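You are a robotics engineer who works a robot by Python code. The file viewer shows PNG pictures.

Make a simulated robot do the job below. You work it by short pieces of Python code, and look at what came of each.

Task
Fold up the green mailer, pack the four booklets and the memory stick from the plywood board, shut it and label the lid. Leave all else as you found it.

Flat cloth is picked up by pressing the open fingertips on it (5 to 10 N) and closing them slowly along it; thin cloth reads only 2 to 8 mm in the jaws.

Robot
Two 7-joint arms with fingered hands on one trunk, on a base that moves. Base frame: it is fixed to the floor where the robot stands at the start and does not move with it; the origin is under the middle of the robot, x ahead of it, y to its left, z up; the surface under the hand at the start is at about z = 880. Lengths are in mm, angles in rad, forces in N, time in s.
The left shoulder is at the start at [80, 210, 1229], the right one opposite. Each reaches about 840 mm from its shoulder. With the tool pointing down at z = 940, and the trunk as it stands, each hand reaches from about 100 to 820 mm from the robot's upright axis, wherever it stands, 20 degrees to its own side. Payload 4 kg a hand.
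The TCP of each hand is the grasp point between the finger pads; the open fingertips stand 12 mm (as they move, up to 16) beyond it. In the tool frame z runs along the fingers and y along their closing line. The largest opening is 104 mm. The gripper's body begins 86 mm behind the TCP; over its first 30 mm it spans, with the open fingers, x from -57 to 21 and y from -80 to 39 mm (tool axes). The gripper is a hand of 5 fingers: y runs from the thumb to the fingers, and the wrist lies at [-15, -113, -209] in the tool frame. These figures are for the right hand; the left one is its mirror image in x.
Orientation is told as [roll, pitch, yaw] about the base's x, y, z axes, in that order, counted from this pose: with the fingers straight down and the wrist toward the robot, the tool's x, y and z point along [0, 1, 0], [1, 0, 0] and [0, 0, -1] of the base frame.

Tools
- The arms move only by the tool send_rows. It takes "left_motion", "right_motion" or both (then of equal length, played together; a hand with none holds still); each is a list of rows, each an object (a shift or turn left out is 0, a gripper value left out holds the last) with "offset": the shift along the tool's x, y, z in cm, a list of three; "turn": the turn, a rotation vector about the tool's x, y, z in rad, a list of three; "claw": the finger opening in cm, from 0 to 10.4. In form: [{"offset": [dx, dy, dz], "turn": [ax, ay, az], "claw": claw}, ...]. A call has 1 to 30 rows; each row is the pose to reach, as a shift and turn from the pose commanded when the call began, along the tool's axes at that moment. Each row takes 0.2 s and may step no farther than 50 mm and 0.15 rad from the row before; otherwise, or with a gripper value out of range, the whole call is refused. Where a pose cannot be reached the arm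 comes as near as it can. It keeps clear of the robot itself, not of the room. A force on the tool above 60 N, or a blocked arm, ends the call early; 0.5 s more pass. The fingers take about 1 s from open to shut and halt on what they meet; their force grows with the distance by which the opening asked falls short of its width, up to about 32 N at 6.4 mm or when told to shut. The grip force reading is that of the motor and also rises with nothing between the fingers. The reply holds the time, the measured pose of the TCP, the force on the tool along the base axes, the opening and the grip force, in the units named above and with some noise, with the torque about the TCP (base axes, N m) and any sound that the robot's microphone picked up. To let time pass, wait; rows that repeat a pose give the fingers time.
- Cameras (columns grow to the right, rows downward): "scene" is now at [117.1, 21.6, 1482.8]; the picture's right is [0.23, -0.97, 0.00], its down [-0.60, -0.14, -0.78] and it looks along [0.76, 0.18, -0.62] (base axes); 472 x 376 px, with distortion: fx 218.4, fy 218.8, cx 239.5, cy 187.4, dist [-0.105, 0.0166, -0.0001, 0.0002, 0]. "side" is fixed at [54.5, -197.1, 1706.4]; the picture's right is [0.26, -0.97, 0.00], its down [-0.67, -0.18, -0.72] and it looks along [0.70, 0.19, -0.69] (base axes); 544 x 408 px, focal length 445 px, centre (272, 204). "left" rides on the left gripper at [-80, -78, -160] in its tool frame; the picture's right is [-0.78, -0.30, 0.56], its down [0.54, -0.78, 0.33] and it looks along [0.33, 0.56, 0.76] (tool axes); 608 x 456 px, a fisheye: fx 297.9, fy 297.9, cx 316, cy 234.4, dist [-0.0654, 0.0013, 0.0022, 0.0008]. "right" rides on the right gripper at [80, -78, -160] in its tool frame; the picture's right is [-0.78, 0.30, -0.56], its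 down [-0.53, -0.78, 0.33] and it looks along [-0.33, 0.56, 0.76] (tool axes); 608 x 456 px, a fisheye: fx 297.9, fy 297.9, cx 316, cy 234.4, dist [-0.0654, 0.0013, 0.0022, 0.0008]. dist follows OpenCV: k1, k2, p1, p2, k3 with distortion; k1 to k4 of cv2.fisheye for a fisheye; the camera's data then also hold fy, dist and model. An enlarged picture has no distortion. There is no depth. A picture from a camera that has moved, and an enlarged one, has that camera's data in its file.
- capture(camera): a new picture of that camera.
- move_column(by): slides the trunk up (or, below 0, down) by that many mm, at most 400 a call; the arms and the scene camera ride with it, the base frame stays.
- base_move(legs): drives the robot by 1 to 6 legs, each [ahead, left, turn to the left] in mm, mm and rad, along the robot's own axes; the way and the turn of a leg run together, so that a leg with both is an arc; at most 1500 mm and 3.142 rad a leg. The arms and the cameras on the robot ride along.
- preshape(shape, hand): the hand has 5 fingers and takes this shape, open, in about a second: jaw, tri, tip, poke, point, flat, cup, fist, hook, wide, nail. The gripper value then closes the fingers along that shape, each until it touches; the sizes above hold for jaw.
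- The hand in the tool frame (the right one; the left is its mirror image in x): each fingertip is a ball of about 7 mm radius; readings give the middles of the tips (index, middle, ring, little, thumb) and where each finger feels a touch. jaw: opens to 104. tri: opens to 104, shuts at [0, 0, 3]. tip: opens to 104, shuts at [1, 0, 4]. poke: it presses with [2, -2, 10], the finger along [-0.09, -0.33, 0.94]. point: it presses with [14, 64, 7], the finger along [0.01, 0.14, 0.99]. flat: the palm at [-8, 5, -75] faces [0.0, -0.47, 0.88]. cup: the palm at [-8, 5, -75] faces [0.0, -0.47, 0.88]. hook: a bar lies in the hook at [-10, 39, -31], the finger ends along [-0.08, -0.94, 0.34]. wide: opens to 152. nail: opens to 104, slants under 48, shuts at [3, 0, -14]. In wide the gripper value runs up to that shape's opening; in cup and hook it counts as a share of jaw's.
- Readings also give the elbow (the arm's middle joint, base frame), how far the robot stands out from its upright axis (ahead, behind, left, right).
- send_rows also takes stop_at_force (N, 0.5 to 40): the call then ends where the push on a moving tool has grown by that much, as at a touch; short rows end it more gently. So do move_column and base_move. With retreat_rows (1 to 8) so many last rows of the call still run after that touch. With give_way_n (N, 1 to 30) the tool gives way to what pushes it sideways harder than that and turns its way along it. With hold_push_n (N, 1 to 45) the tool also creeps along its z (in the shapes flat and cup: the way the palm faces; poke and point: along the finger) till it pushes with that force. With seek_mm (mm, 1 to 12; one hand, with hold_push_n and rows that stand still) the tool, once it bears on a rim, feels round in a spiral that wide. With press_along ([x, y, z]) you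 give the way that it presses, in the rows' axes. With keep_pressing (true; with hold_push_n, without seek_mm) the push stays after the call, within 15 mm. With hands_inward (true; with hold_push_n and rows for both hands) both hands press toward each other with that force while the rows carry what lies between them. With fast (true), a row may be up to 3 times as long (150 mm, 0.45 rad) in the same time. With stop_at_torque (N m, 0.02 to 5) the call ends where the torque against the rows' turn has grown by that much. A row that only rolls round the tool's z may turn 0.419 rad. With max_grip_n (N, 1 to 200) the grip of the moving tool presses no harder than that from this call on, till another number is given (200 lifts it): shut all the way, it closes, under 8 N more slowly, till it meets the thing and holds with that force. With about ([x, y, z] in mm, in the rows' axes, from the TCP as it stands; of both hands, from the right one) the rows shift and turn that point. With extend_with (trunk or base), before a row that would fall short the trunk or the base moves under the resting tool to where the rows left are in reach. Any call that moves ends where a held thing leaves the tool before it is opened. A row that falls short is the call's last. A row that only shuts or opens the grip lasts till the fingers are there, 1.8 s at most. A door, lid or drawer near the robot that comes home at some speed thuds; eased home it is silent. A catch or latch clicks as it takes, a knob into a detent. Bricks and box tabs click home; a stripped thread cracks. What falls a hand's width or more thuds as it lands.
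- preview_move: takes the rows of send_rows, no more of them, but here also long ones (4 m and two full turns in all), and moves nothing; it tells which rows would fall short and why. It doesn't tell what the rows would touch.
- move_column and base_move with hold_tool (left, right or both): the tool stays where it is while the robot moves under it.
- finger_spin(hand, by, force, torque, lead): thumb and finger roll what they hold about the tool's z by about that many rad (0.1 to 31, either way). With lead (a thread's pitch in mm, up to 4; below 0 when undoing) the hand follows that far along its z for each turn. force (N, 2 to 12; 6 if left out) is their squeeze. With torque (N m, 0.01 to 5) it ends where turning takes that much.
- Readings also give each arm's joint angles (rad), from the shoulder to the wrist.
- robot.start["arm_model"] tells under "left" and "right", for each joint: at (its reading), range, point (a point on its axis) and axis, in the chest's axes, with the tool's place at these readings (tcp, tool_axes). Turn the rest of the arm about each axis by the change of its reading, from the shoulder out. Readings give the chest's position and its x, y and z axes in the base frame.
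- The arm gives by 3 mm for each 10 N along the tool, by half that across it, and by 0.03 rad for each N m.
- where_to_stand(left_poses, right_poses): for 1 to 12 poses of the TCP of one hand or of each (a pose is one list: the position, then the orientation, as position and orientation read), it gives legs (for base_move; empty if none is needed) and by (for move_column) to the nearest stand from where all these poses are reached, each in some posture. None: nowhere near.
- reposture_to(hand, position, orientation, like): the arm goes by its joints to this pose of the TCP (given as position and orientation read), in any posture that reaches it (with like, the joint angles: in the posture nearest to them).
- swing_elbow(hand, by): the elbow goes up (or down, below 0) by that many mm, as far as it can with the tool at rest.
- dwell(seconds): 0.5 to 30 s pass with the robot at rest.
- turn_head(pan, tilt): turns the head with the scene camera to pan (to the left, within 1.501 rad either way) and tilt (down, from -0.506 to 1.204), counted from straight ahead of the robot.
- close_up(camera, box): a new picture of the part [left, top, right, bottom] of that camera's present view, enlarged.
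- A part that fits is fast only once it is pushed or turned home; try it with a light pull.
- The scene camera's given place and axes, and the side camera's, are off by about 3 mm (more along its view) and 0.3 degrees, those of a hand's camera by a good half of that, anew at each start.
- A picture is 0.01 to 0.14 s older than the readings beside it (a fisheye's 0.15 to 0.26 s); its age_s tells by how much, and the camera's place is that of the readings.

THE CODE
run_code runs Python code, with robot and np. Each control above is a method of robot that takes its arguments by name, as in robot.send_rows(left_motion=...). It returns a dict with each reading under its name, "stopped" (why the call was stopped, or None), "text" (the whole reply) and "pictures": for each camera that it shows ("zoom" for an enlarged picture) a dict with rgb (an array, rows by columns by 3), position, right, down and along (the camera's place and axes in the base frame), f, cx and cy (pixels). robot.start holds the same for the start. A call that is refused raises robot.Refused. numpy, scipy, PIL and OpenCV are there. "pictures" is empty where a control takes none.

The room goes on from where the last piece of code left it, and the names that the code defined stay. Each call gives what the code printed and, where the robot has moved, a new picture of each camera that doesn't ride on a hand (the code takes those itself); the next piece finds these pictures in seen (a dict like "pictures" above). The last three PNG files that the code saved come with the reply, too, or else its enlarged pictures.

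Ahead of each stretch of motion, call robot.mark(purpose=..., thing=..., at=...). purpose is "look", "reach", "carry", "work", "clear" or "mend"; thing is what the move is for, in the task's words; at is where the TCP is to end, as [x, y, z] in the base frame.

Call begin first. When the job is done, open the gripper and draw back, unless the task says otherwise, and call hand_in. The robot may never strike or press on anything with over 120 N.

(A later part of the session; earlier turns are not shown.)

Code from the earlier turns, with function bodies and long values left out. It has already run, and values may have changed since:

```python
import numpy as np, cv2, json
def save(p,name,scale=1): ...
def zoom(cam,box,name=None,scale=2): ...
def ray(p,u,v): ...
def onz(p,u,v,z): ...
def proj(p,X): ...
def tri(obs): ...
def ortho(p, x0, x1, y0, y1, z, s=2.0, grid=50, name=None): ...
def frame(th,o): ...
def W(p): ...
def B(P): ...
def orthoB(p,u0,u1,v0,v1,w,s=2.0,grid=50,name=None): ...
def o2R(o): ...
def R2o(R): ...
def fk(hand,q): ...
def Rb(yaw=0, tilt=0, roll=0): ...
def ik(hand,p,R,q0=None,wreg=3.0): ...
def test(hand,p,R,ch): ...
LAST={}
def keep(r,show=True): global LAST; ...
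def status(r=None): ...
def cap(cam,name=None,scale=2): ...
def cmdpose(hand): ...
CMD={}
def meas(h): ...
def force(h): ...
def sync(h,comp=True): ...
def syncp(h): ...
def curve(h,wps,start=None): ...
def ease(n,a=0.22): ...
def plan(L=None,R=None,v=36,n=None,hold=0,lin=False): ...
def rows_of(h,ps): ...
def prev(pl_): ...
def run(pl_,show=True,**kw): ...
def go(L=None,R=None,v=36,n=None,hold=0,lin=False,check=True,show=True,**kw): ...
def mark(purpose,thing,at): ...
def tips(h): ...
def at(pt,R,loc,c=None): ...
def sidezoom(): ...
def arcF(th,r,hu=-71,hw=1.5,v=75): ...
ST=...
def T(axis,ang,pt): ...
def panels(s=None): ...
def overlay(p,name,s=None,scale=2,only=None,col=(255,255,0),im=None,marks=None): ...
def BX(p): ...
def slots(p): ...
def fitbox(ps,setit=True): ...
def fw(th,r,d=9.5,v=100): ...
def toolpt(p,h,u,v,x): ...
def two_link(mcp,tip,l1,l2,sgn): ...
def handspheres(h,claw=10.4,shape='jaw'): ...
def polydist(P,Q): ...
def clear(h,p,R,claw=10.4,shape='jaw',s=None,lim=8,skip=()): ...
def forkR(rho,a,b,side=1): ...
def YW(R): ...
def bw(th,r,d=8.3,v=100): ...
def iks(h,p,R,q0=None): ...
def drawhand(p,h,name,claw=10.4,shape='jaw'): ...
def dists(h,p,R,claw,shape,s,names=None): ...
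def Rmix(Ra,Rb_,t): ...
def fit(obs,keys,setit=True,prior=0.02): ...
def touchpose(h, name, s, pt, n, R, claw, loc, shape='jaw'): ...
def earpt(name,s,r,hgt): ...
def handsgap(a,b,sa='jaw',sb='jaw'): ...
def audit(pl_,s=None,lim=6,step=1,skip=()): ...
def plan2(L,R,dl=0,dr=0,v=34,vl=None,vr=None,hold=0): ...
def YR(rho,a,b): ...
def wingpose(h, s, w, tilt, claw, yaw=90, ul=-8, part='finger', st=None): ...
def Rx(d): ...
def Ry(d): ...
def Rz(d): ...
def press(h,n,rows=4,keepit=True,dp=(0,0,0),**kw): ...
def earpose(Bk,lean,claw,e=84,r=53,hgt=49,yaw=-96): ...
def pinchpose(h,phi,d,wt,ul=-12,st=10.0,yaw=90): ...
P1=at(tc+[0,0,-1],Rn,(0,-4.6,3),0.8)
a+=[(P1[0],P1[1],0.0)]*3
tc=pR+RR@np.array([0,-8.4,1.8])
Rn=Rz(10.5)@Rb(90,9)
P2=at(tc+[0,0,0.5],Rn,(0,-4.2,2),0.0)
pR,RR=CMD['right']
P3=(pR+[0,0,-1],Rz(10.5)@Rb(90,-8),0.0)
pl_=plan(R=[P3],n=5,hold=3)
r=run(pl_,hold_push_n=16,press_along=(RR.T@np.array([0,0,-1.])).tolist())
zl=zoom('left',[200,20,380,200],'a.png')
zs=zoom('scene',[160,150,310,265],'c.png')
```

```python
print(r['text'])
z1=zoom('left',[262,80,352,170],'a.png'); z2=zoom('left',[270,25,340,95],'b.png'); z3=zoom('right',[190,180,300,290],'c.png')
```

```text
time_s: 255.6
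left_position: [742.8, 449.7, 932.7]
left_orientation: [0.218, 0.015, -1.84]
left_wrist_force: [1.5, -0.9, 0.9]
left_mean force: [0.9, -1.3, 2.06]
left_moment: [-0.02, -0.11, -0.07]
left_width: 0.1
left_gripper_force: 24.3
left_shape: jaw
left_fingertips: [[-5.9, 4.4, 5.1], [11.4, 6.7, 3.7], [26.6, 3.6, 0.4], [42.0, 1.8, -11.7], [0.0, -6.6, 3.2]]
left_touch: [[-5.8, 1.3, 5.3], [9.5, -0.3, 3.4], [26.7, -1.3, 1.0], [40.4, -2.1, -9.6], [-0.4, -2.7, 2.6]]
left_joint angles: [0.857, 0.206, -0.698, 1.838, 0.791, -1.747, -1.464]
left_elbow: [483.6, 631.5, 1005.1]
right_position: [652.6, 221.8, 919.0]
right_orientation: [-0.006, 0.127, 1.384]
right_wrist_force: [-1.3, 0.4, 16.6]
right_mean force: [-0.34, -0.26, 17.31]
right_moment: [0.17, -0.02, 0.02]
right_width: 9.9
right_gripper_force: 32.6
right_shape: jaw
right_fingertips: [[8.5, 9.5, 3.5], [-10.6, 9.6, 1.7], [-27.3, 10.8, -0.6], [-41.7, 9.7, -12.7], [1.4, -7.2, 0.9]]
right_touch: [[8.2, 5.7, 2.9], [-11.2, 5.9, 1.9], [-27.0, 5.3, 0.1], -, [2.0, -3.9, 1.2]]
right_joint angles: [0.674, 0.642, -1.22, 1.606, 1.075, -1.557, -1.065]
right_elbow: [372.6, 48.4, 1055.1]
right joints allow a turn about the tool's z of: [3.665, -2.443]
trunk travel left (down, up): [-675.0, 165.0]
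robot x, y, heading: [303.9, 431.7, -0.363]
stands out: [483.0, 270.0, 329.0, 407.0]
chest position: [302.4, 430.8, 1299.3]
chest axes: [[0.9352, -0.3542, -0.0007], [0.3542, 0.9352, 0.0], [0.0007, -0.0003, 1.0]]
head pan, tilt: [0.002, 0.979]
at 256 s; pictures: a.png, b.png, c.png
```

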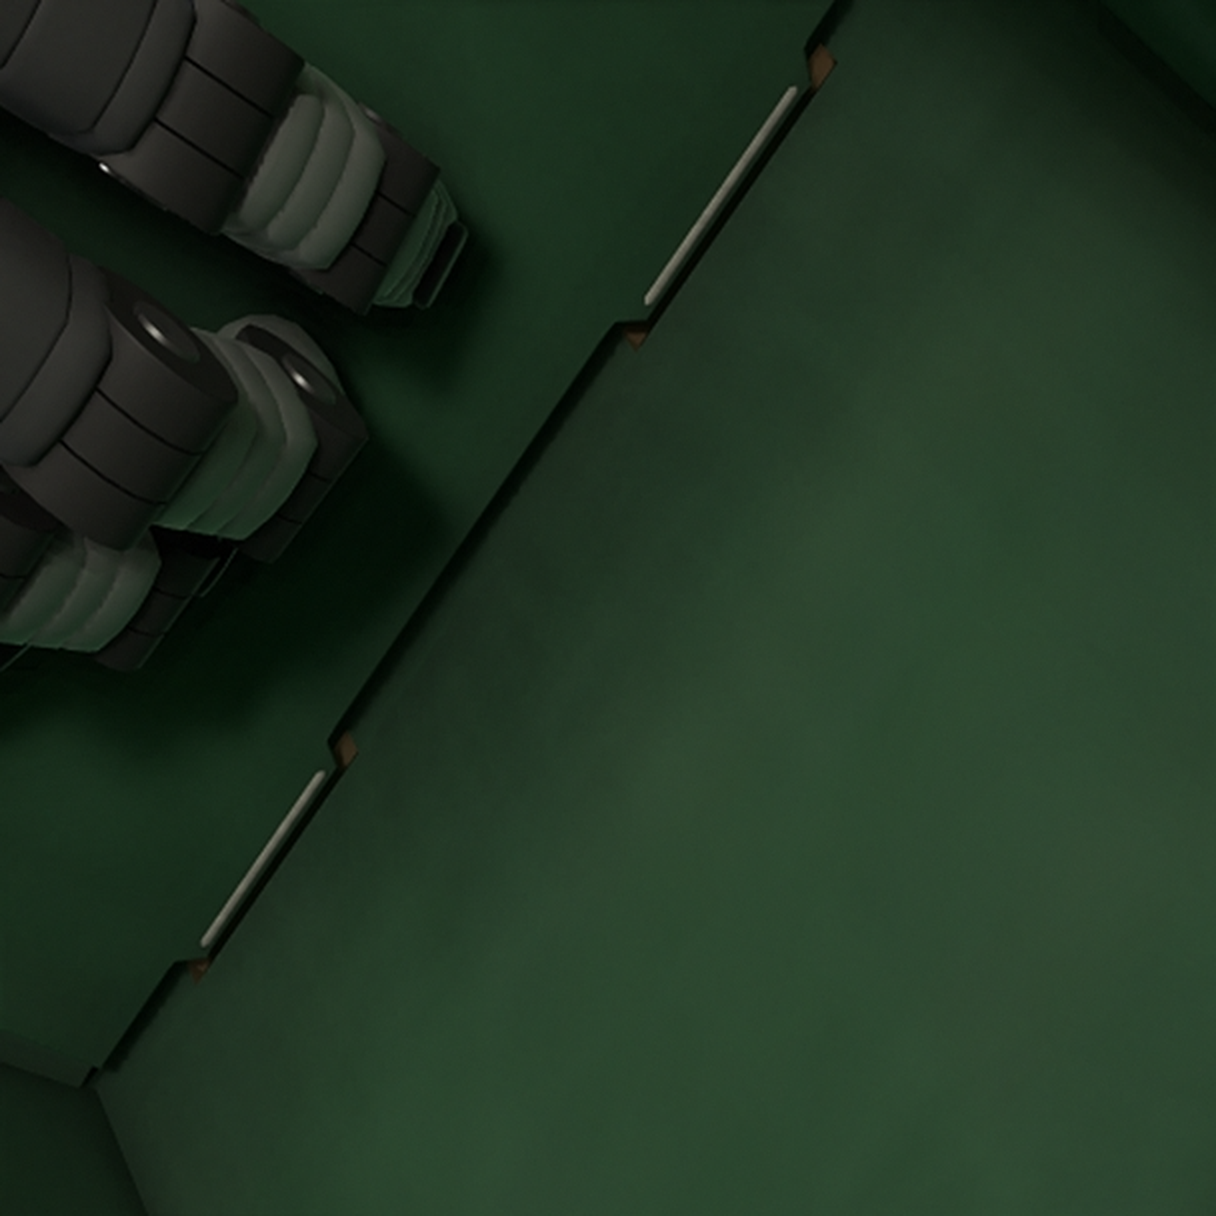

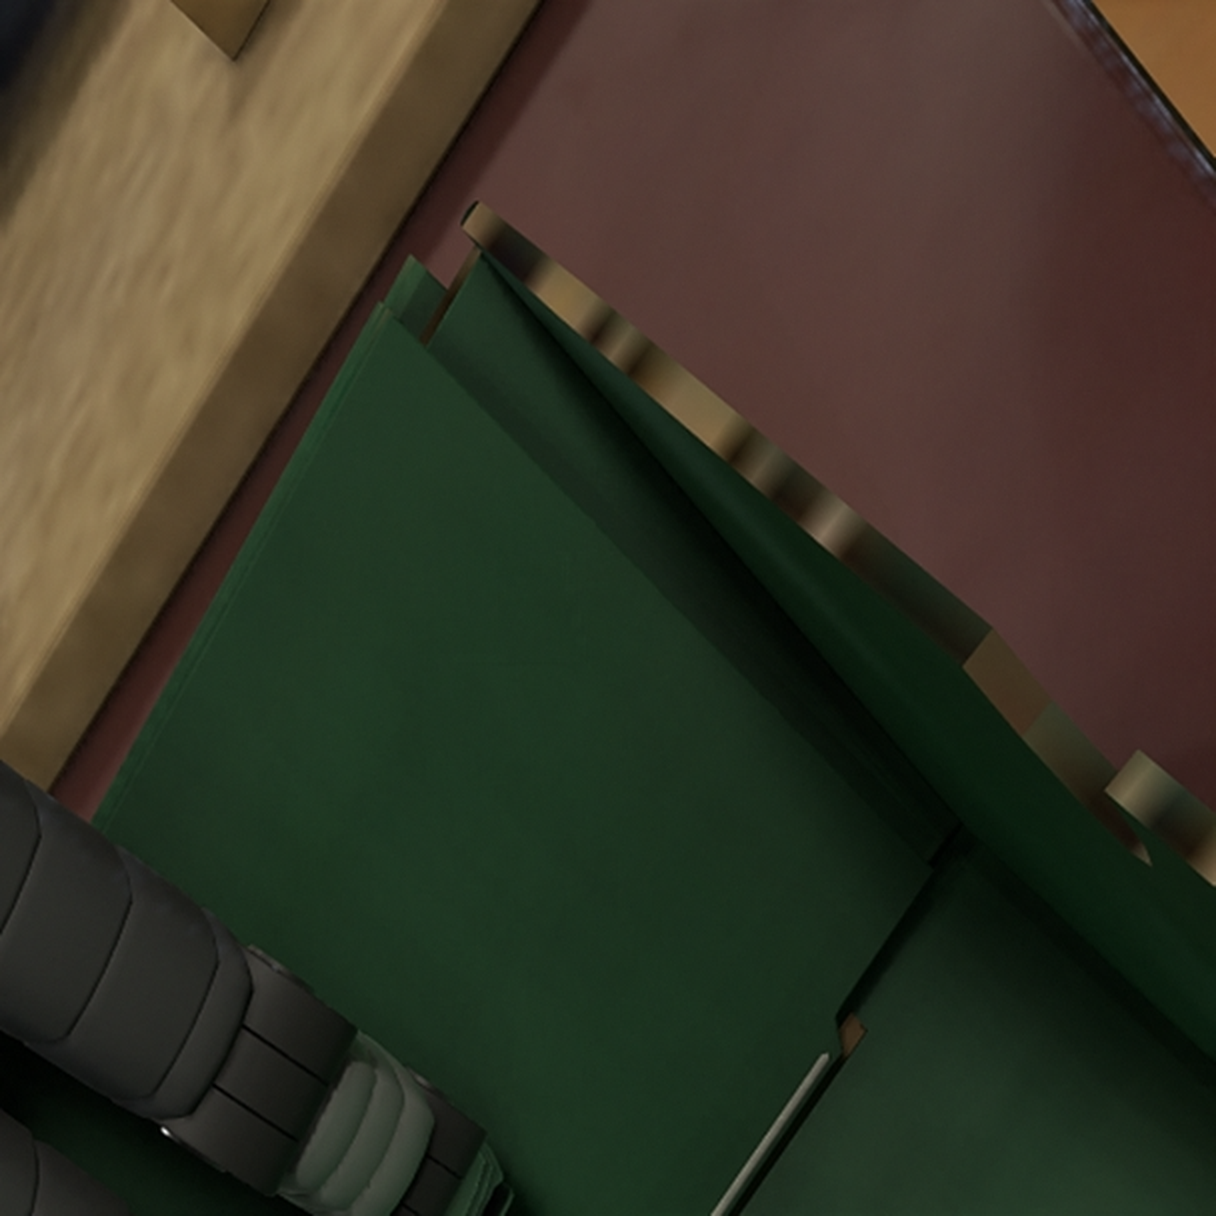

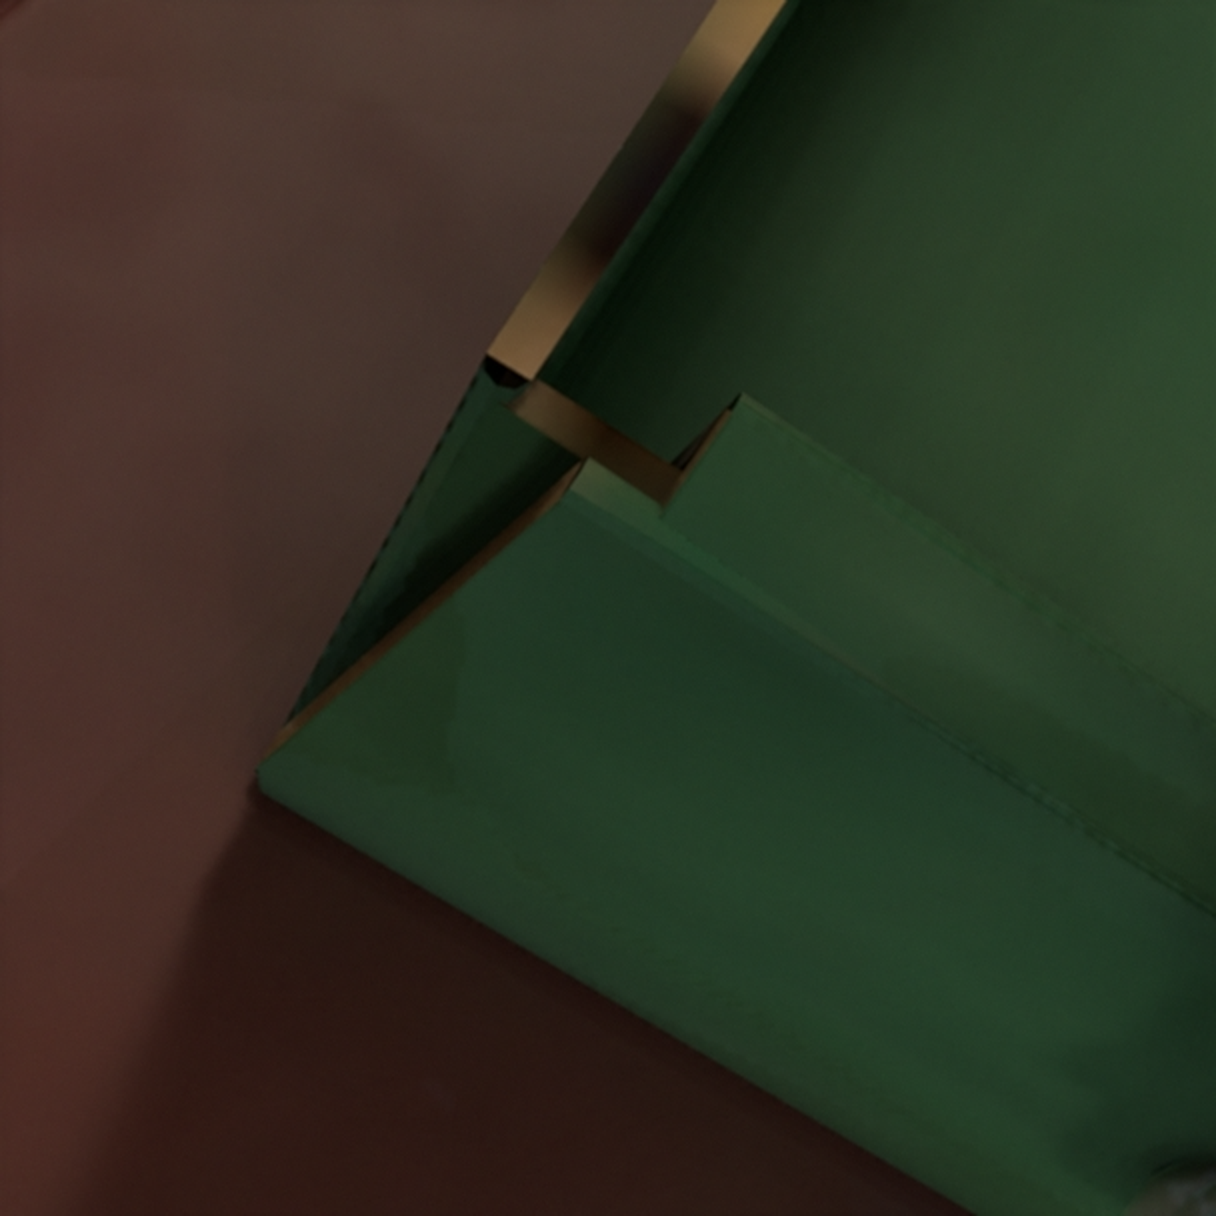

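```python
z=zoom('side',[40,90,260,310],'a.png'); pl=cap('left','b.png'); p=cap('right','c.png')
ST.update(sR=90,pR=70,iR=110,Bk=86,lid=-1,F=83,eBR=90,eFR=90,eBL=88,u=-79,v=44,yaw=11)
obs=[(zl,'F',1,668,248),(zl,'iR',0,632,290),(zl,'iR',1,862,528),(zl,'iR',10,525,1018),(zl,'iR',11,282,915),(zl,'B',1,280,940),(zl,'B',0,530,1022),(z3,'F',1,510,368),(z3,'sR',0,262,780),(z3,'sR',1,578,478),(zs,'F',1,693,541),(zs,'F',5,147,626),(zs,'lid',2,86,61),(zs,'B',1,616,231)]
fit(obs,['u','v','yaw','sR','pR','iR','F','Bk','lid'])
overlay(z,'a.png');overlay(pl,'b.png');overlay(p,'c.png')
```

```text
{'u': -78.8, 'v': 42.1, 'yaw': 9.7, 'sR': 88.8, 'pR': 69.4, 'iR': 110.3, 'F': 84.1, 'Bk': 85.7, 'lid': -2.8} err [1.  1.8 1.6 1.6 0.7 1.6 1.2 1.9 2.9 0.8 0.7 1.6 0.5 1.2]
at 256 s; pictures: a.png, b.png, c.png
```

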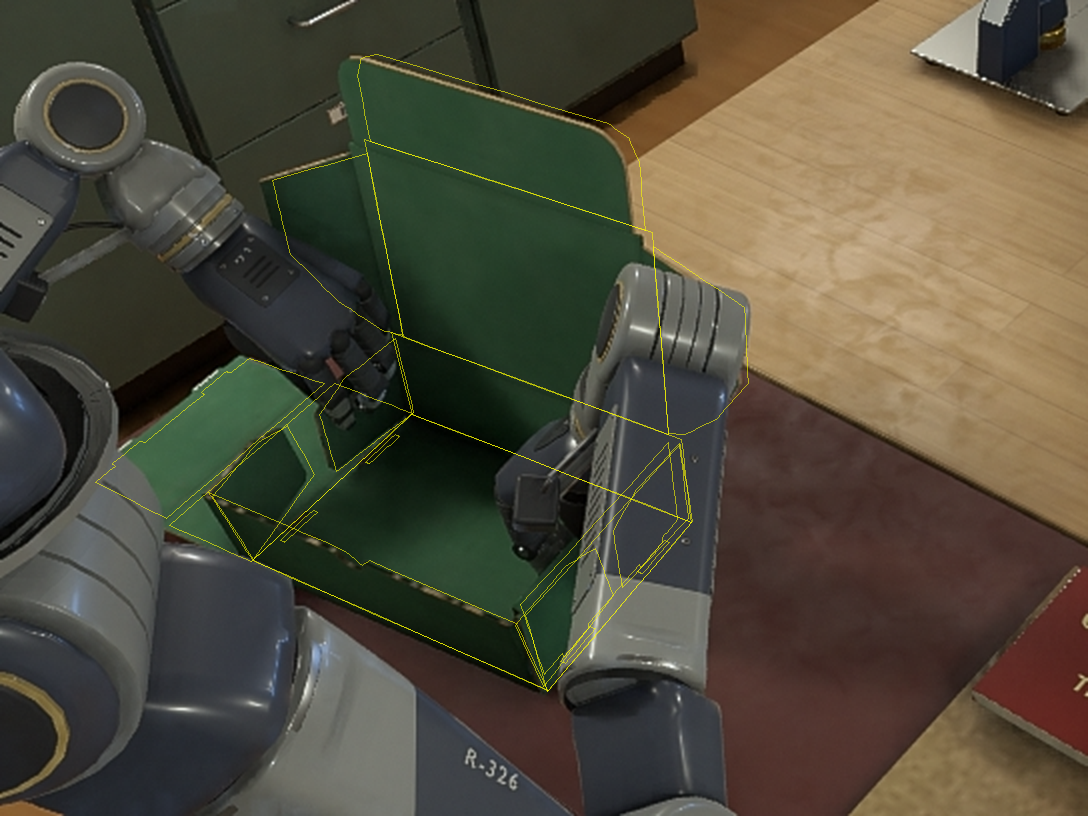

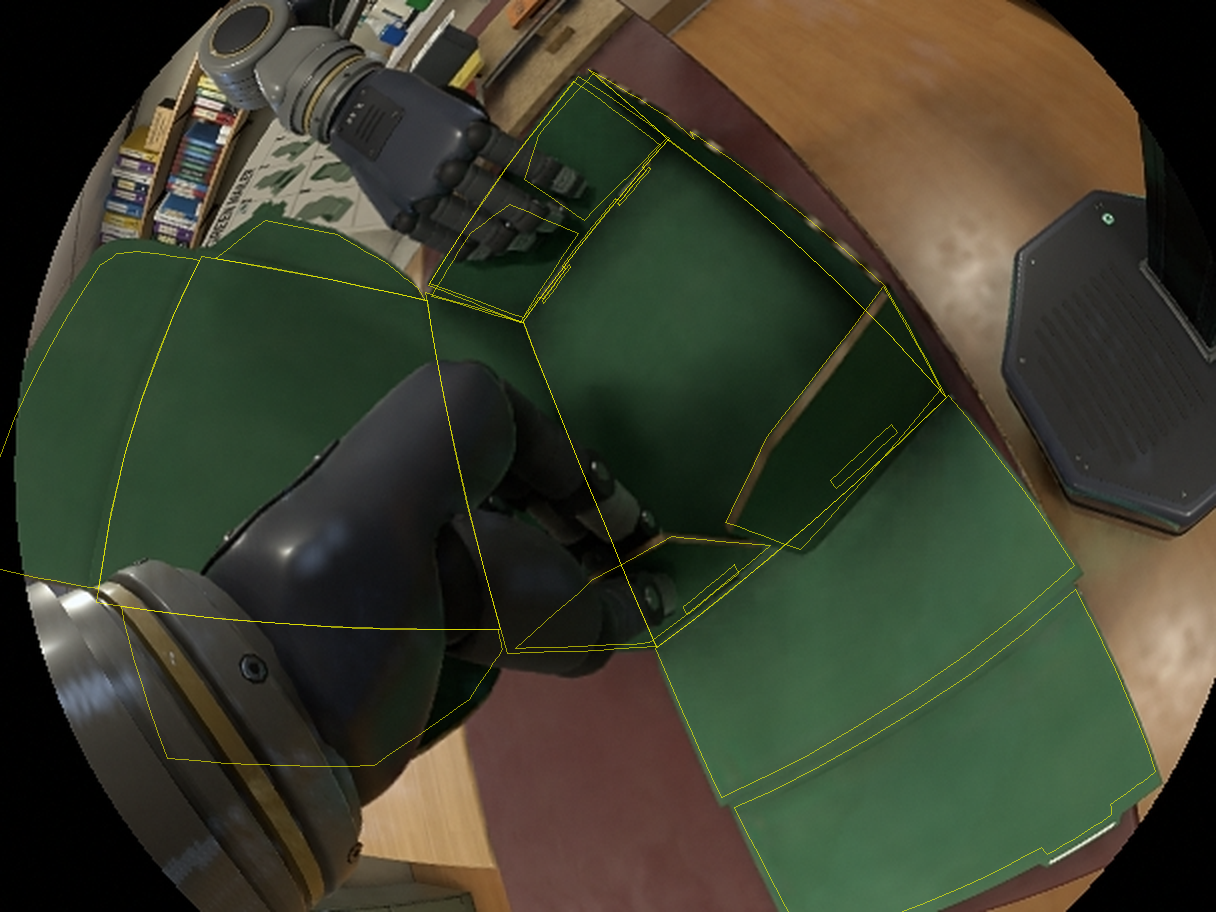

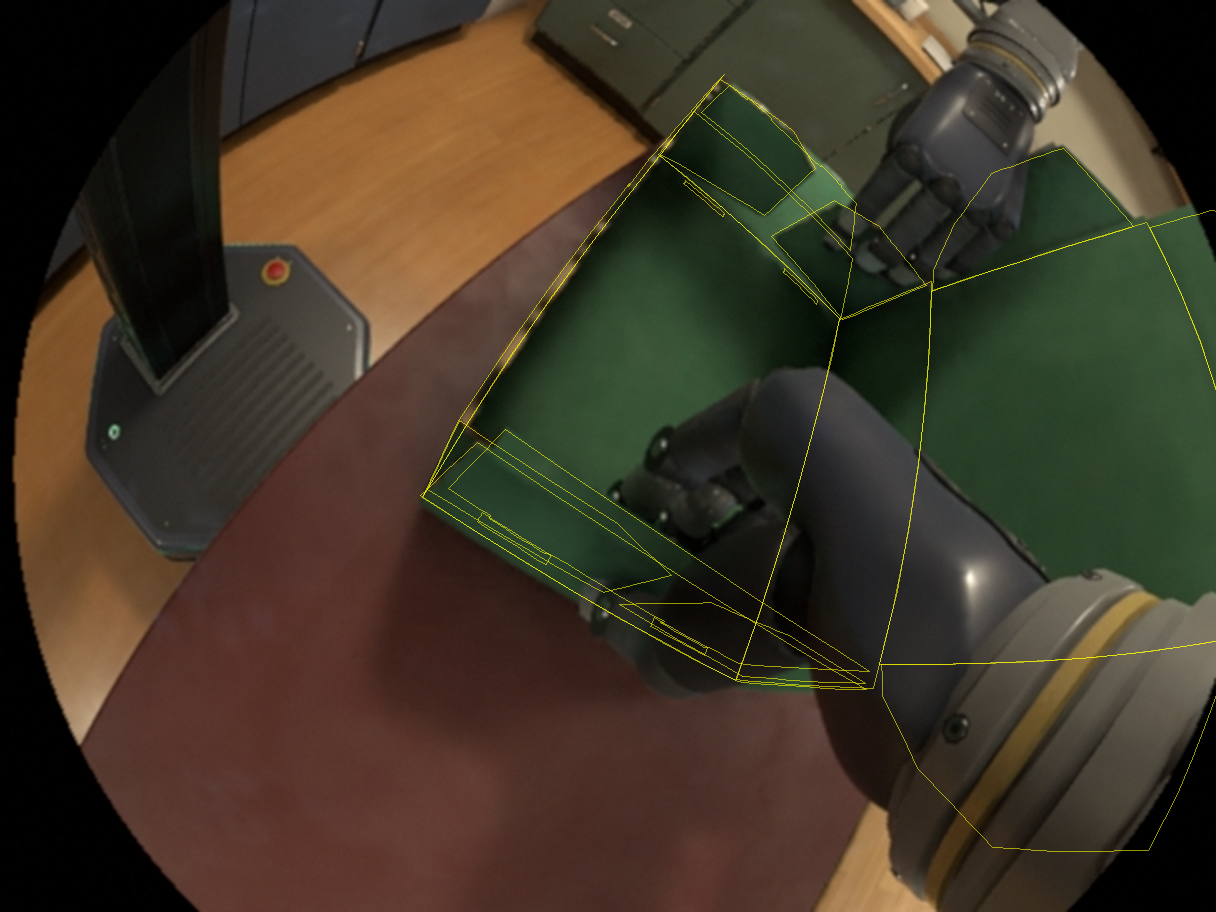

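```python
THL=np.array([0,-7,3.])
pRm,RRm=meas('right'); PR=(pRm,RRm,0.7)
print('right TCP local',Rz(-ST['yaw'])@(pRm-[ST['u'],ST['v'],0]))
res=[]
for yaw in (0,-15,-30,-45,-60,-75,-90):
    for tilt in (10,20,30,40):
        for lean in (0,-15,-30,-45):
            R=Rz(ST['yaw'])@Ry(lean)@Rb(yaw,tilt)
            P=at(BX([-68,-116.5,89.5]),R,THL,0)
            g=handsgap(P,PR)
            N,Q,Rr=handspheres('left',0); Q=P[0]+Q@R.T
            low=min(Q[i,2]-Rr[i] for i in range(len(N)) if N[i][0]!='t')
            res.append((yaw,tilt,lean,round(g),round(low),np.round(P[0]+R@[15,-113,-209]).tolist()))
for x in res:
    if x[3]>=3 and x[4]>80: print(x)
```

```text
right TCP local [ -12.9 -118.5   39. ]
(0, 10, -15, 3, 88, [-312.0, -101.0, 237.0])
(0, 10, -30, 12, 91, [-343.0, -106.0, 184.0])
(0, 20, -15, 9, 90, [-334.0, -104.0, 202.0])
(0, 20, -30, 16, 87, [-356.0, -108.0, 145.0])
(0, 30, 0, 6, 89, [-324.0, -103.0, 220.0])
(0, 30, -15, 14, 92, [-350.0, -107.0, 164.0])
(0, 40, 0, 12, 91, [-343.0, -106.0, 184.0])
(-15, 10, -30, 8, 90, [-342.0, -69.0, 188.0])
(-15, 20, -15, 4, 90, [-332.0, -60.0, 205.0])
(-15, 20, -30, 13, 91, [-355.0, -63.0, 149.0])
(-15, 30, -15, 9, 92, [-349.0, -56.0, 167.0])
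(-15, 40, 0, 5, 91, [-341.0, -49.0, 184.0])
(-30, 10, -30, 5, 89, [-332.0, -35.0, 197.0])
(-30, 20, -30, 9, 91, [-344.0, -21.0, 160.0])
(-30, 30, -15, 5, 91, [-334.0, -6.0, 173.0])
(-45, 20, -30, 4, 89, [-324.0, 16.0, 175.0])
(-60, 10, -45, 8, 85, [-321.0, 14.0, 183.0])
(-75, 10, -45, 9, 83, [-298.0, 29.0, 209.0])
(-90, 10, -30, 4, 81, [-231.0, 41.0, 262.0])
(-90, 20, -30, 4, 83, [-223.0, 74.0, 238.0])
(-90, 20, -45, 12, 82, [-258.0, 68.0, 215.0])
(-90, 30, -30, 3, 85, [-211.0, 102.0, 210.0])
(-90, 30, -45, 12, 83, [-240.0, 97.0, 192.0])
(-90, 40, -30, 3, 87, [-196.0, 124.0, 179.0])
at 256 s; pictures: none, as the robot has not moved
```

```python
pL,RL=CMD['left']
for yaw,tilt,lean in [(0,30,0),(0,38,0),(-15,40,0),(-15,28,-15),(-30,30,-15),(-90,25,-38)]:
    R=Rz(ST['yaw'])@Ry(lean)@Rb(yaw,tilt)
    P=at(BX([-68,-116.5,89.5]),R,THL,0)
    wps=[(pL+[-8,0,50],RL,2),(np.array([-125,70,135.]),Rmix(RL,R,0.55),0),(P[0]+[-6,5,28],R,0),P]
    pl_=plan(L=wps,v=34); print(yaw,tilt,lean,len(pl_['left']),np.round(P[0]),round(handsgap(P,PR))); prev(pl_)
```

```text
0 30 0 22 [-122.  -83.   96.] 6
preview: every row is in reach
0 38 0 22 [-123.  -84.   96.] 11
preview: every row is in reach
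-15 40 0 20 [-123.  -85.   96.] 5
preview: every row is in reach
-15 28 -15 19 [-123.  -85.   96.] 8
preview: every row is in reach
-30 30 -15 17 [-124.  -86.   96.] 5
preview: every row is in reach
-90 25 -38 13 [-129.  -90.   94.] 7
preview: every row is in reach
at 256 s; pictures: scene, side
```

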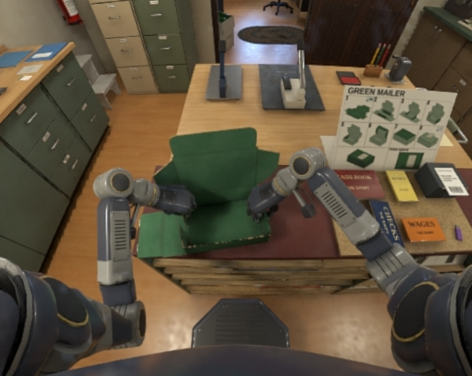

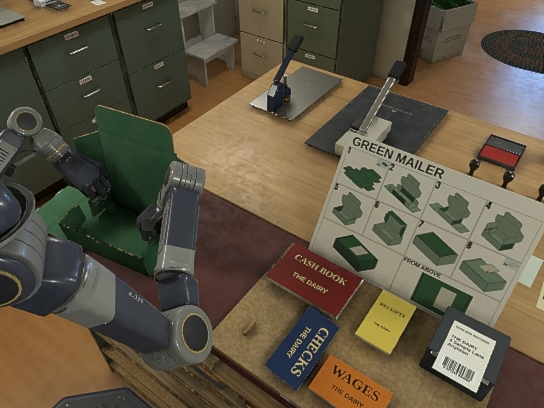

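```python
pL,RL=CMD['left']; pR,RR=CMD['right']
dL_=Rz(ST['yaw'])@np.array([-3.5,0,-4.5])
mark('work','back wall of the mailer',pL+dL_)
r=go(L=[(pL+dL_,Ry(-2)@RL,0)],R=[(pR+[0,0,3],RR,0)],n=3,hold=1,max_grip_n=17)
pL,RL=CMD['left']
RS=Rz(ST['yaw'])@Rb(-5,33)
PS=at(BX([-67,-116.5,89.5]),RS,THL,0)
wps=[(pL+[-7,0,46],RL,2.4),(np.array([-122,80,135.]),Rmix(RL,RS,0.5),1.0),(PS[0]+[-8,22,30],Rmix(RL,RS,0.95),0),(PS[0]+[-2,0,12],RS,0)]
a=[(pL+[0,0,1],RL,2.4)]*2+plan(L=wps,v=36)['left']
pl_={'left':a}
audit(pl_,s={'Bk':89,'lid':0},lim=6)
mark('reach','top of the right double wall of the mailer',wps[-1][0])
r=run(pl_,max_grip_n=200)
pl=cap('left','a.png'); p=cap('right','b.png'); zs=zoom('scene',[190,170,310,265],'c.png')
```

```text
preview: every row is in reach
t=256.9 stopped=None
 L p=[-71.9 167.1  51.8] rpy=[ 14.4   0.9 -84.8] F=[0.8 0.3 3.4] w=0.1 g=16.7 q=[0.88, 0.16, -0.7, 1.86, 0.77, -1.73, -1.52] elb=[-385.  234.  122.]
 R p=[-72.3 -77.5  39.2] rpy=[ -0.2   7.4 100.4] F=[-0.7  0.7 10.5] w=11.5 g=17.1 q=[0.68, 0.64, -1.22, 1.61, 1.07, -1.56, -1.06] elb=[-271. -339.  175.]
  * left_touch: [[-6.9, 1.1, 5.2], [11.8, -0.7, 3.9], [27.1, -1.6, -0.2], [39.7, -2.4, -11.1], [-0.1, -1.9, 2.9]]
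  * right_touch: [[6.3, 6.5, 2.9], [-10.0, 5.9, 3.0], [-27.3, 5.0, 1.3], None, [1.4, -4.2, 0.5]]
  * left joints allow a turn about the tool's z of: [3.665, -1.047]
  * right joints allow a turn about the tool's z of: [3.665, -2.443]
0 gap 142 L[-71. 167.  51.]: palm:dL=-0 ring:dL=2
1 gap 142 L[-71. 167.  51.]: palm:dL=-0 ring:dL=2
2 gap 149 L[-73. 167.  61.]: iT:eBL=0 i3:eBL=0 mT:eBL=1 m3:eBL=1 palm:dL=1 rT:eBL=2 r3:eBL=2 t2:eBL=3 tT:eBL=3
3 gap 144 L[-75. 167.  78.]: palm:dL=4
17 gap 20 
18 gap 18 
19 gap 17 
20 gap 10 
21 gap 8 
preview: every row is in reach
t=264.3 stopped=None
 L p=[-123.8  -84.4  108.3] rpy=[ -0.2 -33.1   4.9] F=[ 0.5 -1.3 -0.7] w=0.1 g=32.1 q=[0.61, -0.5, -1.6, 1.74, -1.59, -1.09, 1.18] elb=[-523.  137.  158.]
 R p=[-72.4 -78.   39. ] rpy=[ -0.2   7.4 100.4] F=[-1.2  1.5  9. ] w=9.3 g=17.2 q=[0.67, 0.64, -1.22, 1.61, 1.07, -1.56, -1.06] elb=[-267. -337.  176.]
  * right_touch: [[6.2, 5.6, 4.2], [-11.6, 5.9, 2.8], [-27.3, 4.7, 0.0], None, [1.0, -4.3, 1.6]]
  * left joints allow a turn about the tool's z of: [5.411, 0.0]
at 264 s; pictures: scene, side, a.png, b.png, c.png
```

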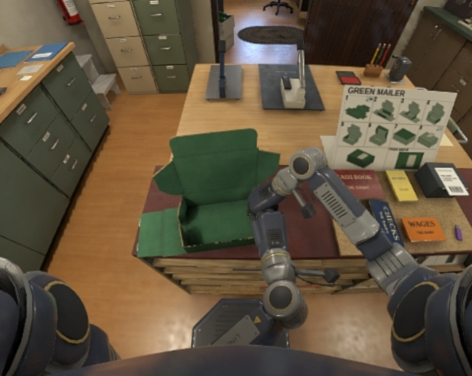

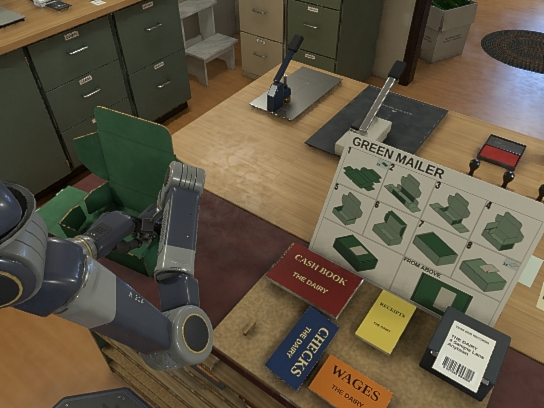

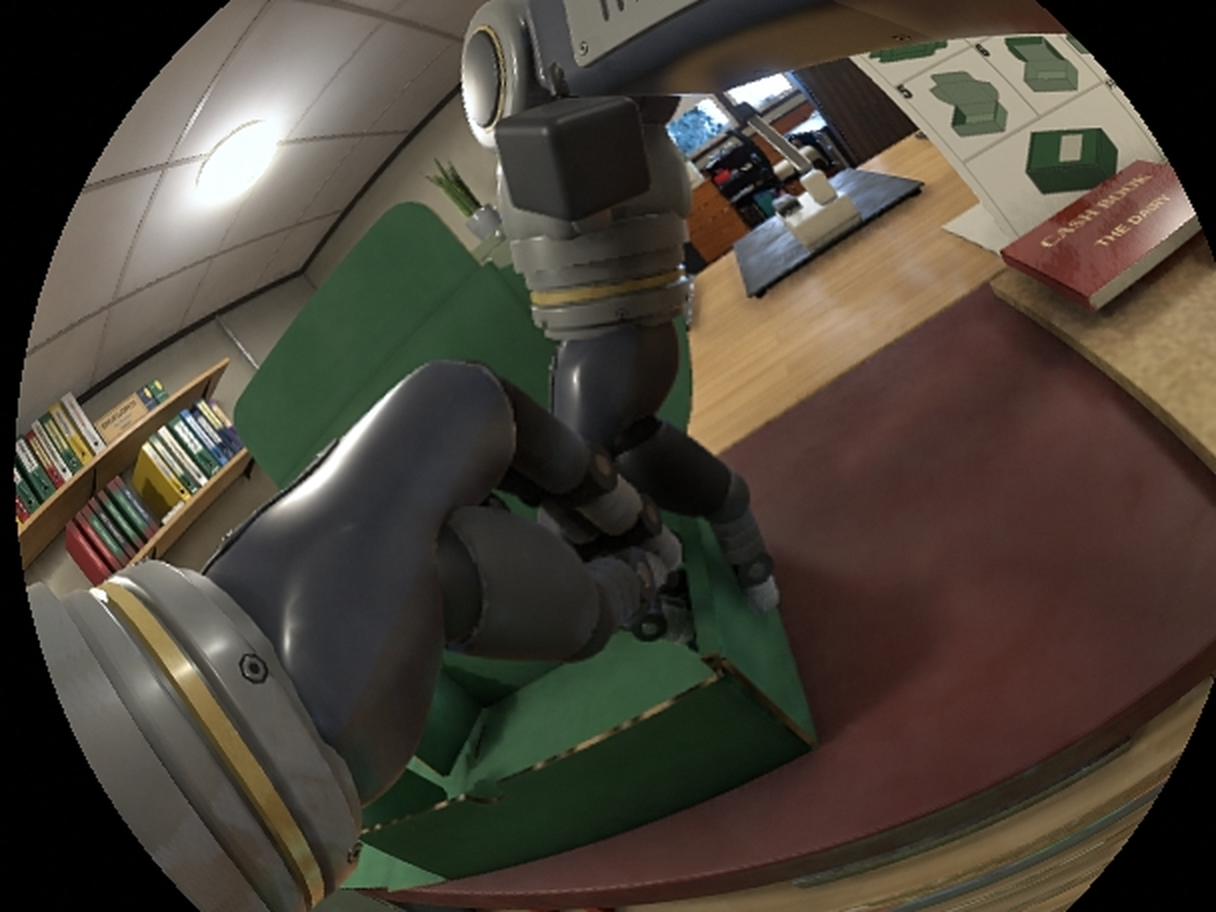

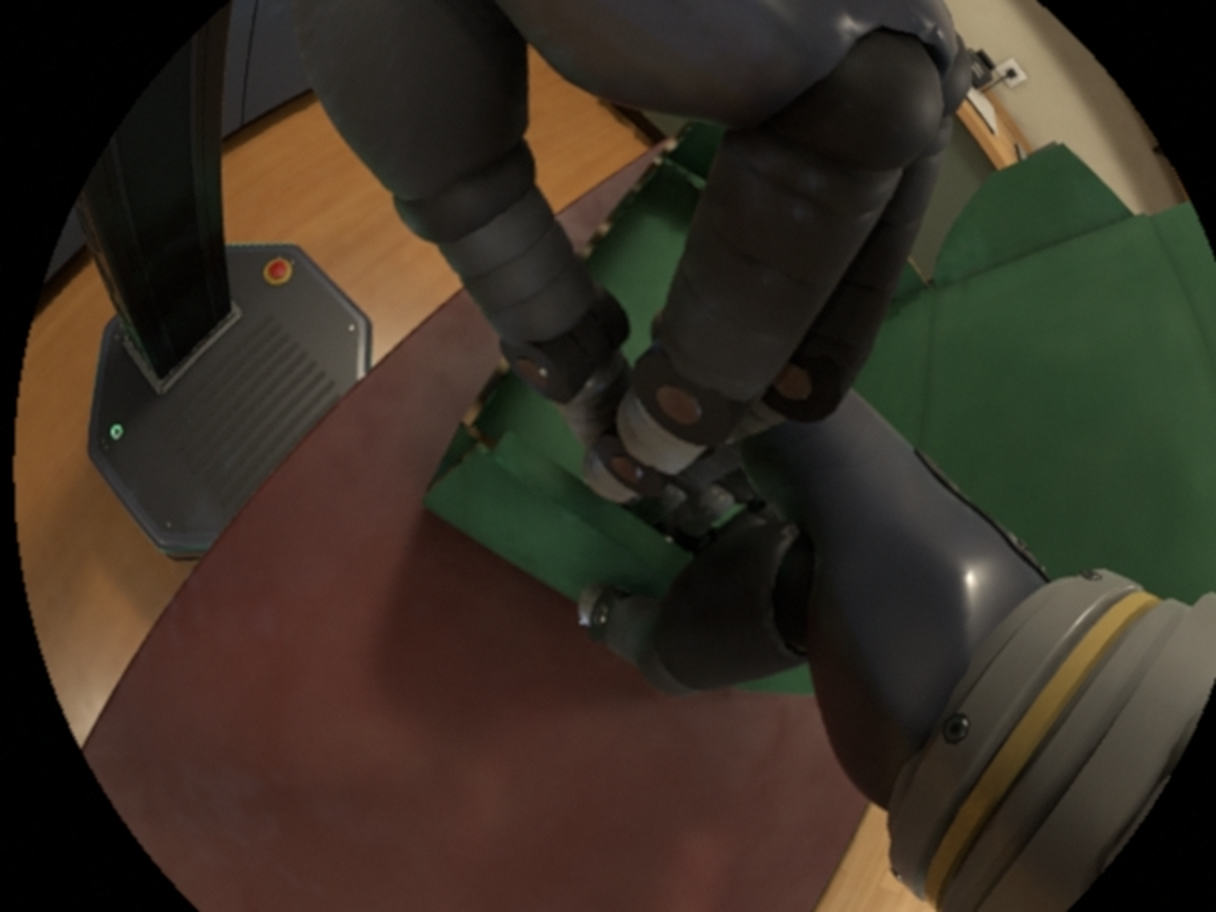

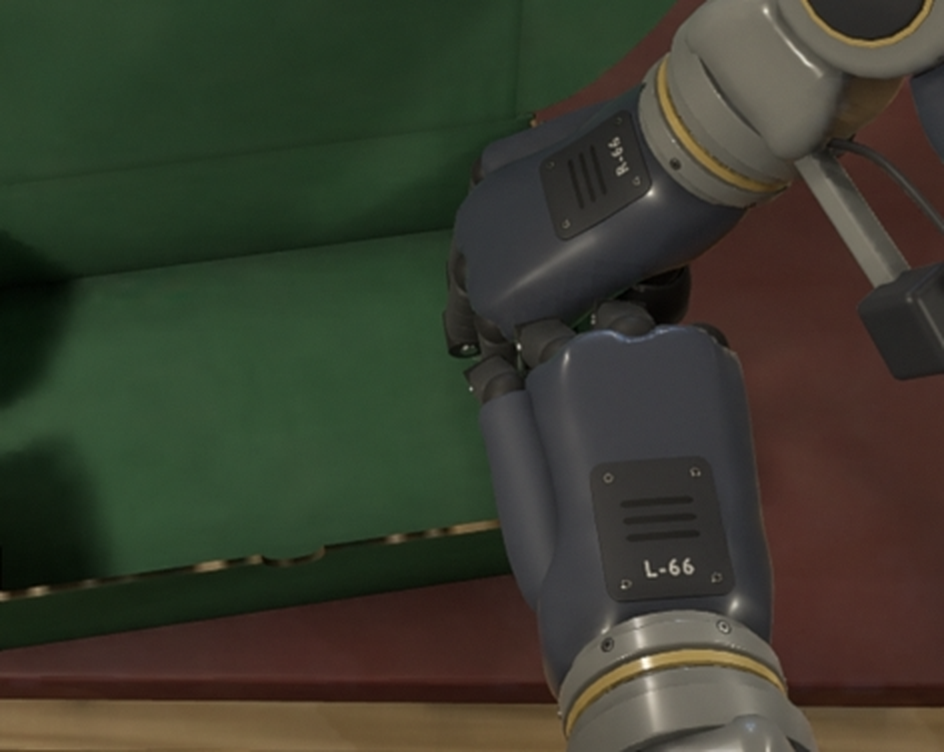

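```python
z4=zoom('left',[300,260,400,360],'a.png'); z5=zoom('right',[220,180,330,290],'b.png')
print(LAST['left_fingertips'])
```

```text
[[-7.3, 5.8, 4.7], [8.0, 3.0, 2.8], [27.7, 2.6, 0.1], [41.3, 6.7, -12.6], [-0.7, 2.2, 0.2]]
at 264 s; pictures: a.png, b.png
```

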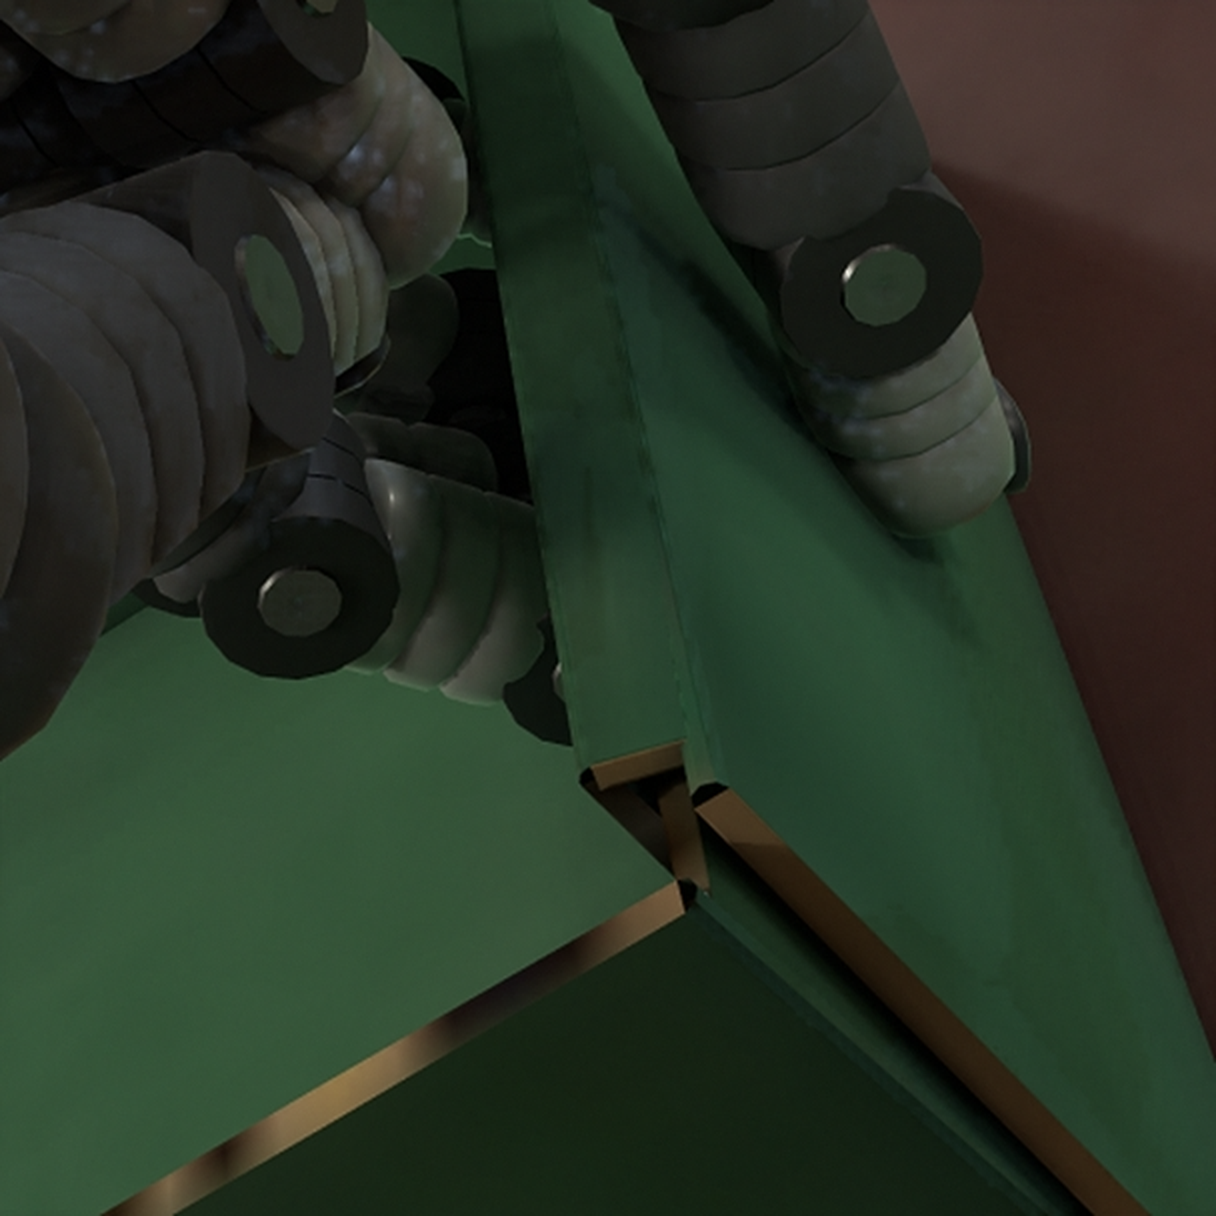

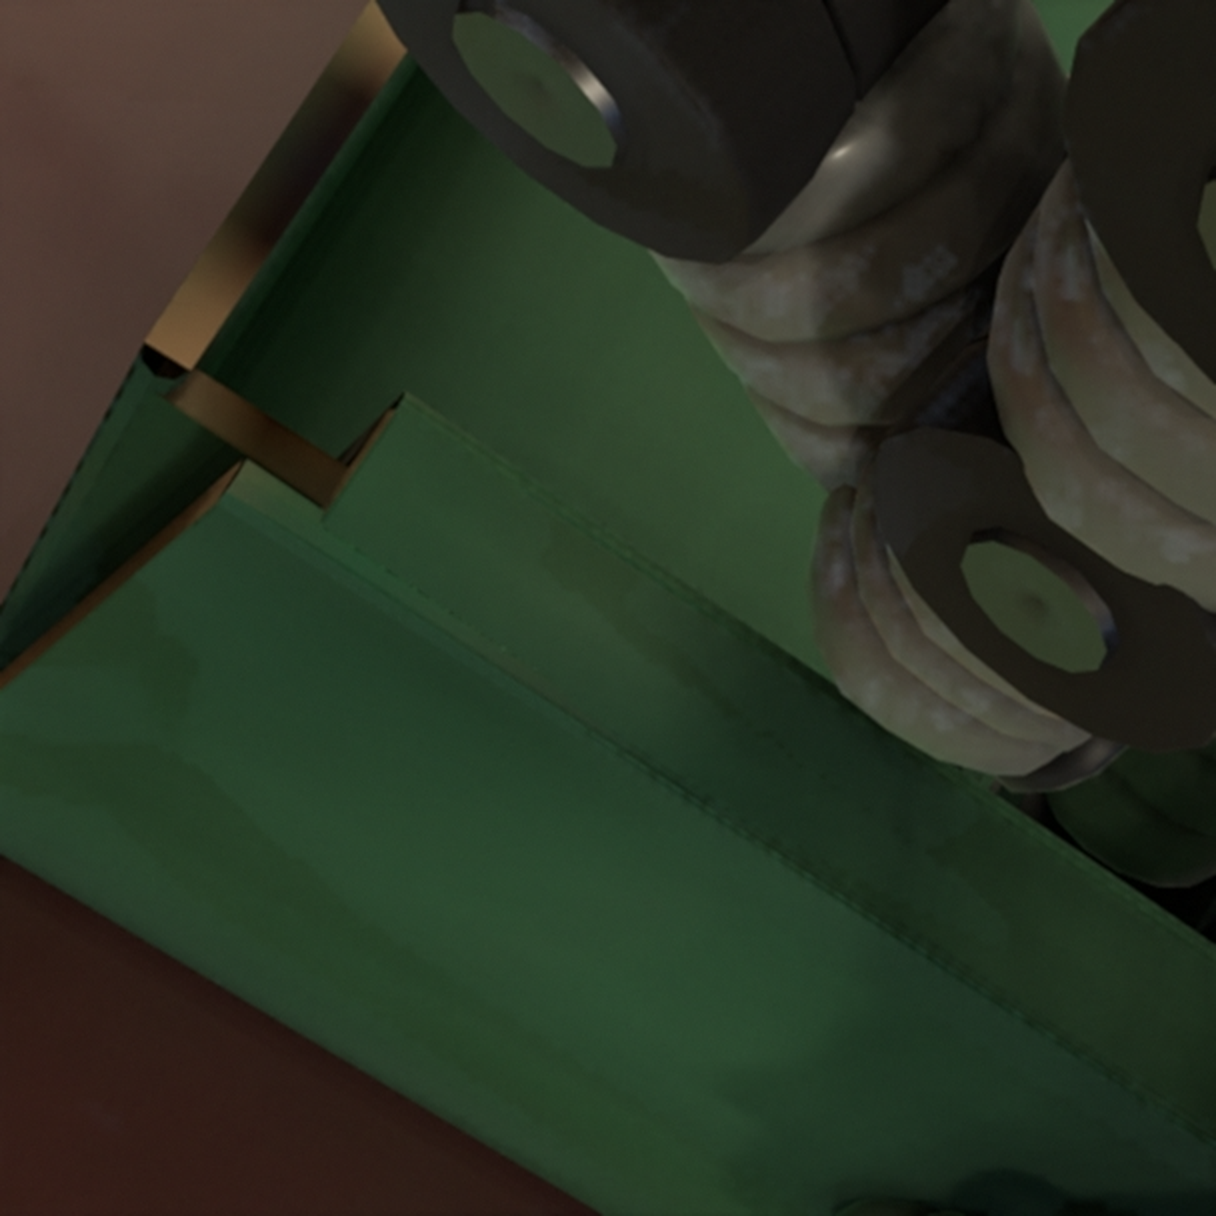

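```python
def T2(*obs):
    X,e=tri([(p,u/2-0.25,v/2-0.25) for p,u,v in obs]); return B(X),e
def LOC(X): return Rz(-ST['yaw'])@(np.array(X)-[ST['u'],ST['v'],0])
for n,a,b in [('inner',(592,767),(405,394)),('outer',(683,742),(327,520)),('sidewall top in',(698,790),(243,460)),('sidewall top out',(728,790),(226,497)),('front wall end',(686,912),(146,345)),('ear root',(706,888),(170,402))]:
    X,e=T2((z4,*a),(z5,*b)); print(n,np.round(LOC(X),1),e)
pLm,RLm=meas('left')
for t in LAST['left_fingertips']: print(np.round(LOC(pLm+RLm@np.array(t)),1))
print(np.round(LOC(CMD['left'][0]),1),np.round(LOC(pLm),1))
```

```text
inner [ -75.2 -115.5   74.4] [0.3, 0.3]
outer [ -74.9 -121.4   72. ] [0.2, 0.2]
sidewall top in [ -79.6 -121.7   72.5] [0.1, 0.1]
sidewall top out [ -79.2 -123.    70.9] [0.0, 0.0]
front wall end [ -85.9 -118.6   70.6] [0.1, 0.1]
ear root [ -83.5 -119.6   69.2] [0.2, 0.2]
[ -58.9 -125.   107.5]
[ -60.9 -109.4  107.6]
[-61.1 -89.6 109.6]
[-63.4 -75.8 122.4]
[ -63.8 -117.9  109.3]
[ -64.8 -116.5  107.8] [ -65.6 -117.1  108.3]
at 264 s; pictures: none, as the robot has not moved
```

```python
pL,RL=CMD['left']; tgt=pL+Rz(ST['yaw'])@np.array([-1.5,1.5,-12])
print(handsgap((tgt+[0,0,-16],RL,0),(*meas('right'),0.7)))
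pl_=plan(L=[(tgt,RL,0)],n=3,hold=8)
mark('work','top of the right double wall of the mailer',tgt+[0,0,-16])
r=run(pl_,hold_push_n=26,press_along=(RL.T@np.array([0,0,-1.])).tolist())
def sounds(r): print('SOUND:',[l for l in r['text'].split('\n') if any(k in l.lower() for k in('sound','click','heard','thud'))])
sounds(r)
z4=zoom('left',[300,260,400,360],'a.png'); z5=zoom('right',[220,180,330,290],'b.png')
```

```text
8.977009856360063
t=267.0 stopped=None
 L p=[-126.3  -85.1   73.9] rpy=[ -0.5 -33.6   4.7] F=[-2.3 -2.7  9.9] w=0.1 g=20.2 q=[0.54, -0.43, -1.55, 1.66, -1.58, -1.1, 1.32] elb=[-513.  158.  148.]
 R p=[-73.4 -78.2  38.7] rpy=[ -0.2   7.4 100.4] F=[0.2 2.5 6.4] w=9.3 g=16.8 q=[0.67, 0.64, -1.22, 1.61, 1.07, -1.56, -1.06] elb=[-271. -339.  174.]
  * left_mean force: [-1.73, 1.47, 20.43]
  * right_mean force: [1.56, 0.01, 7.7]
  * right_touch: [[6.4, 6.2, 4.0], [-11.5, 5.4, 2.2], [-27.4, 5.6, 0.3], None, [1.3, -2.8, 1.1]]
  * left joints allow a turn about the tool's z of: [3.84, 0.0]
  * heard: click, click
SOUND: ['heard: click, click']
at 267 s; pictures: scene, side, a.png, b.png
```

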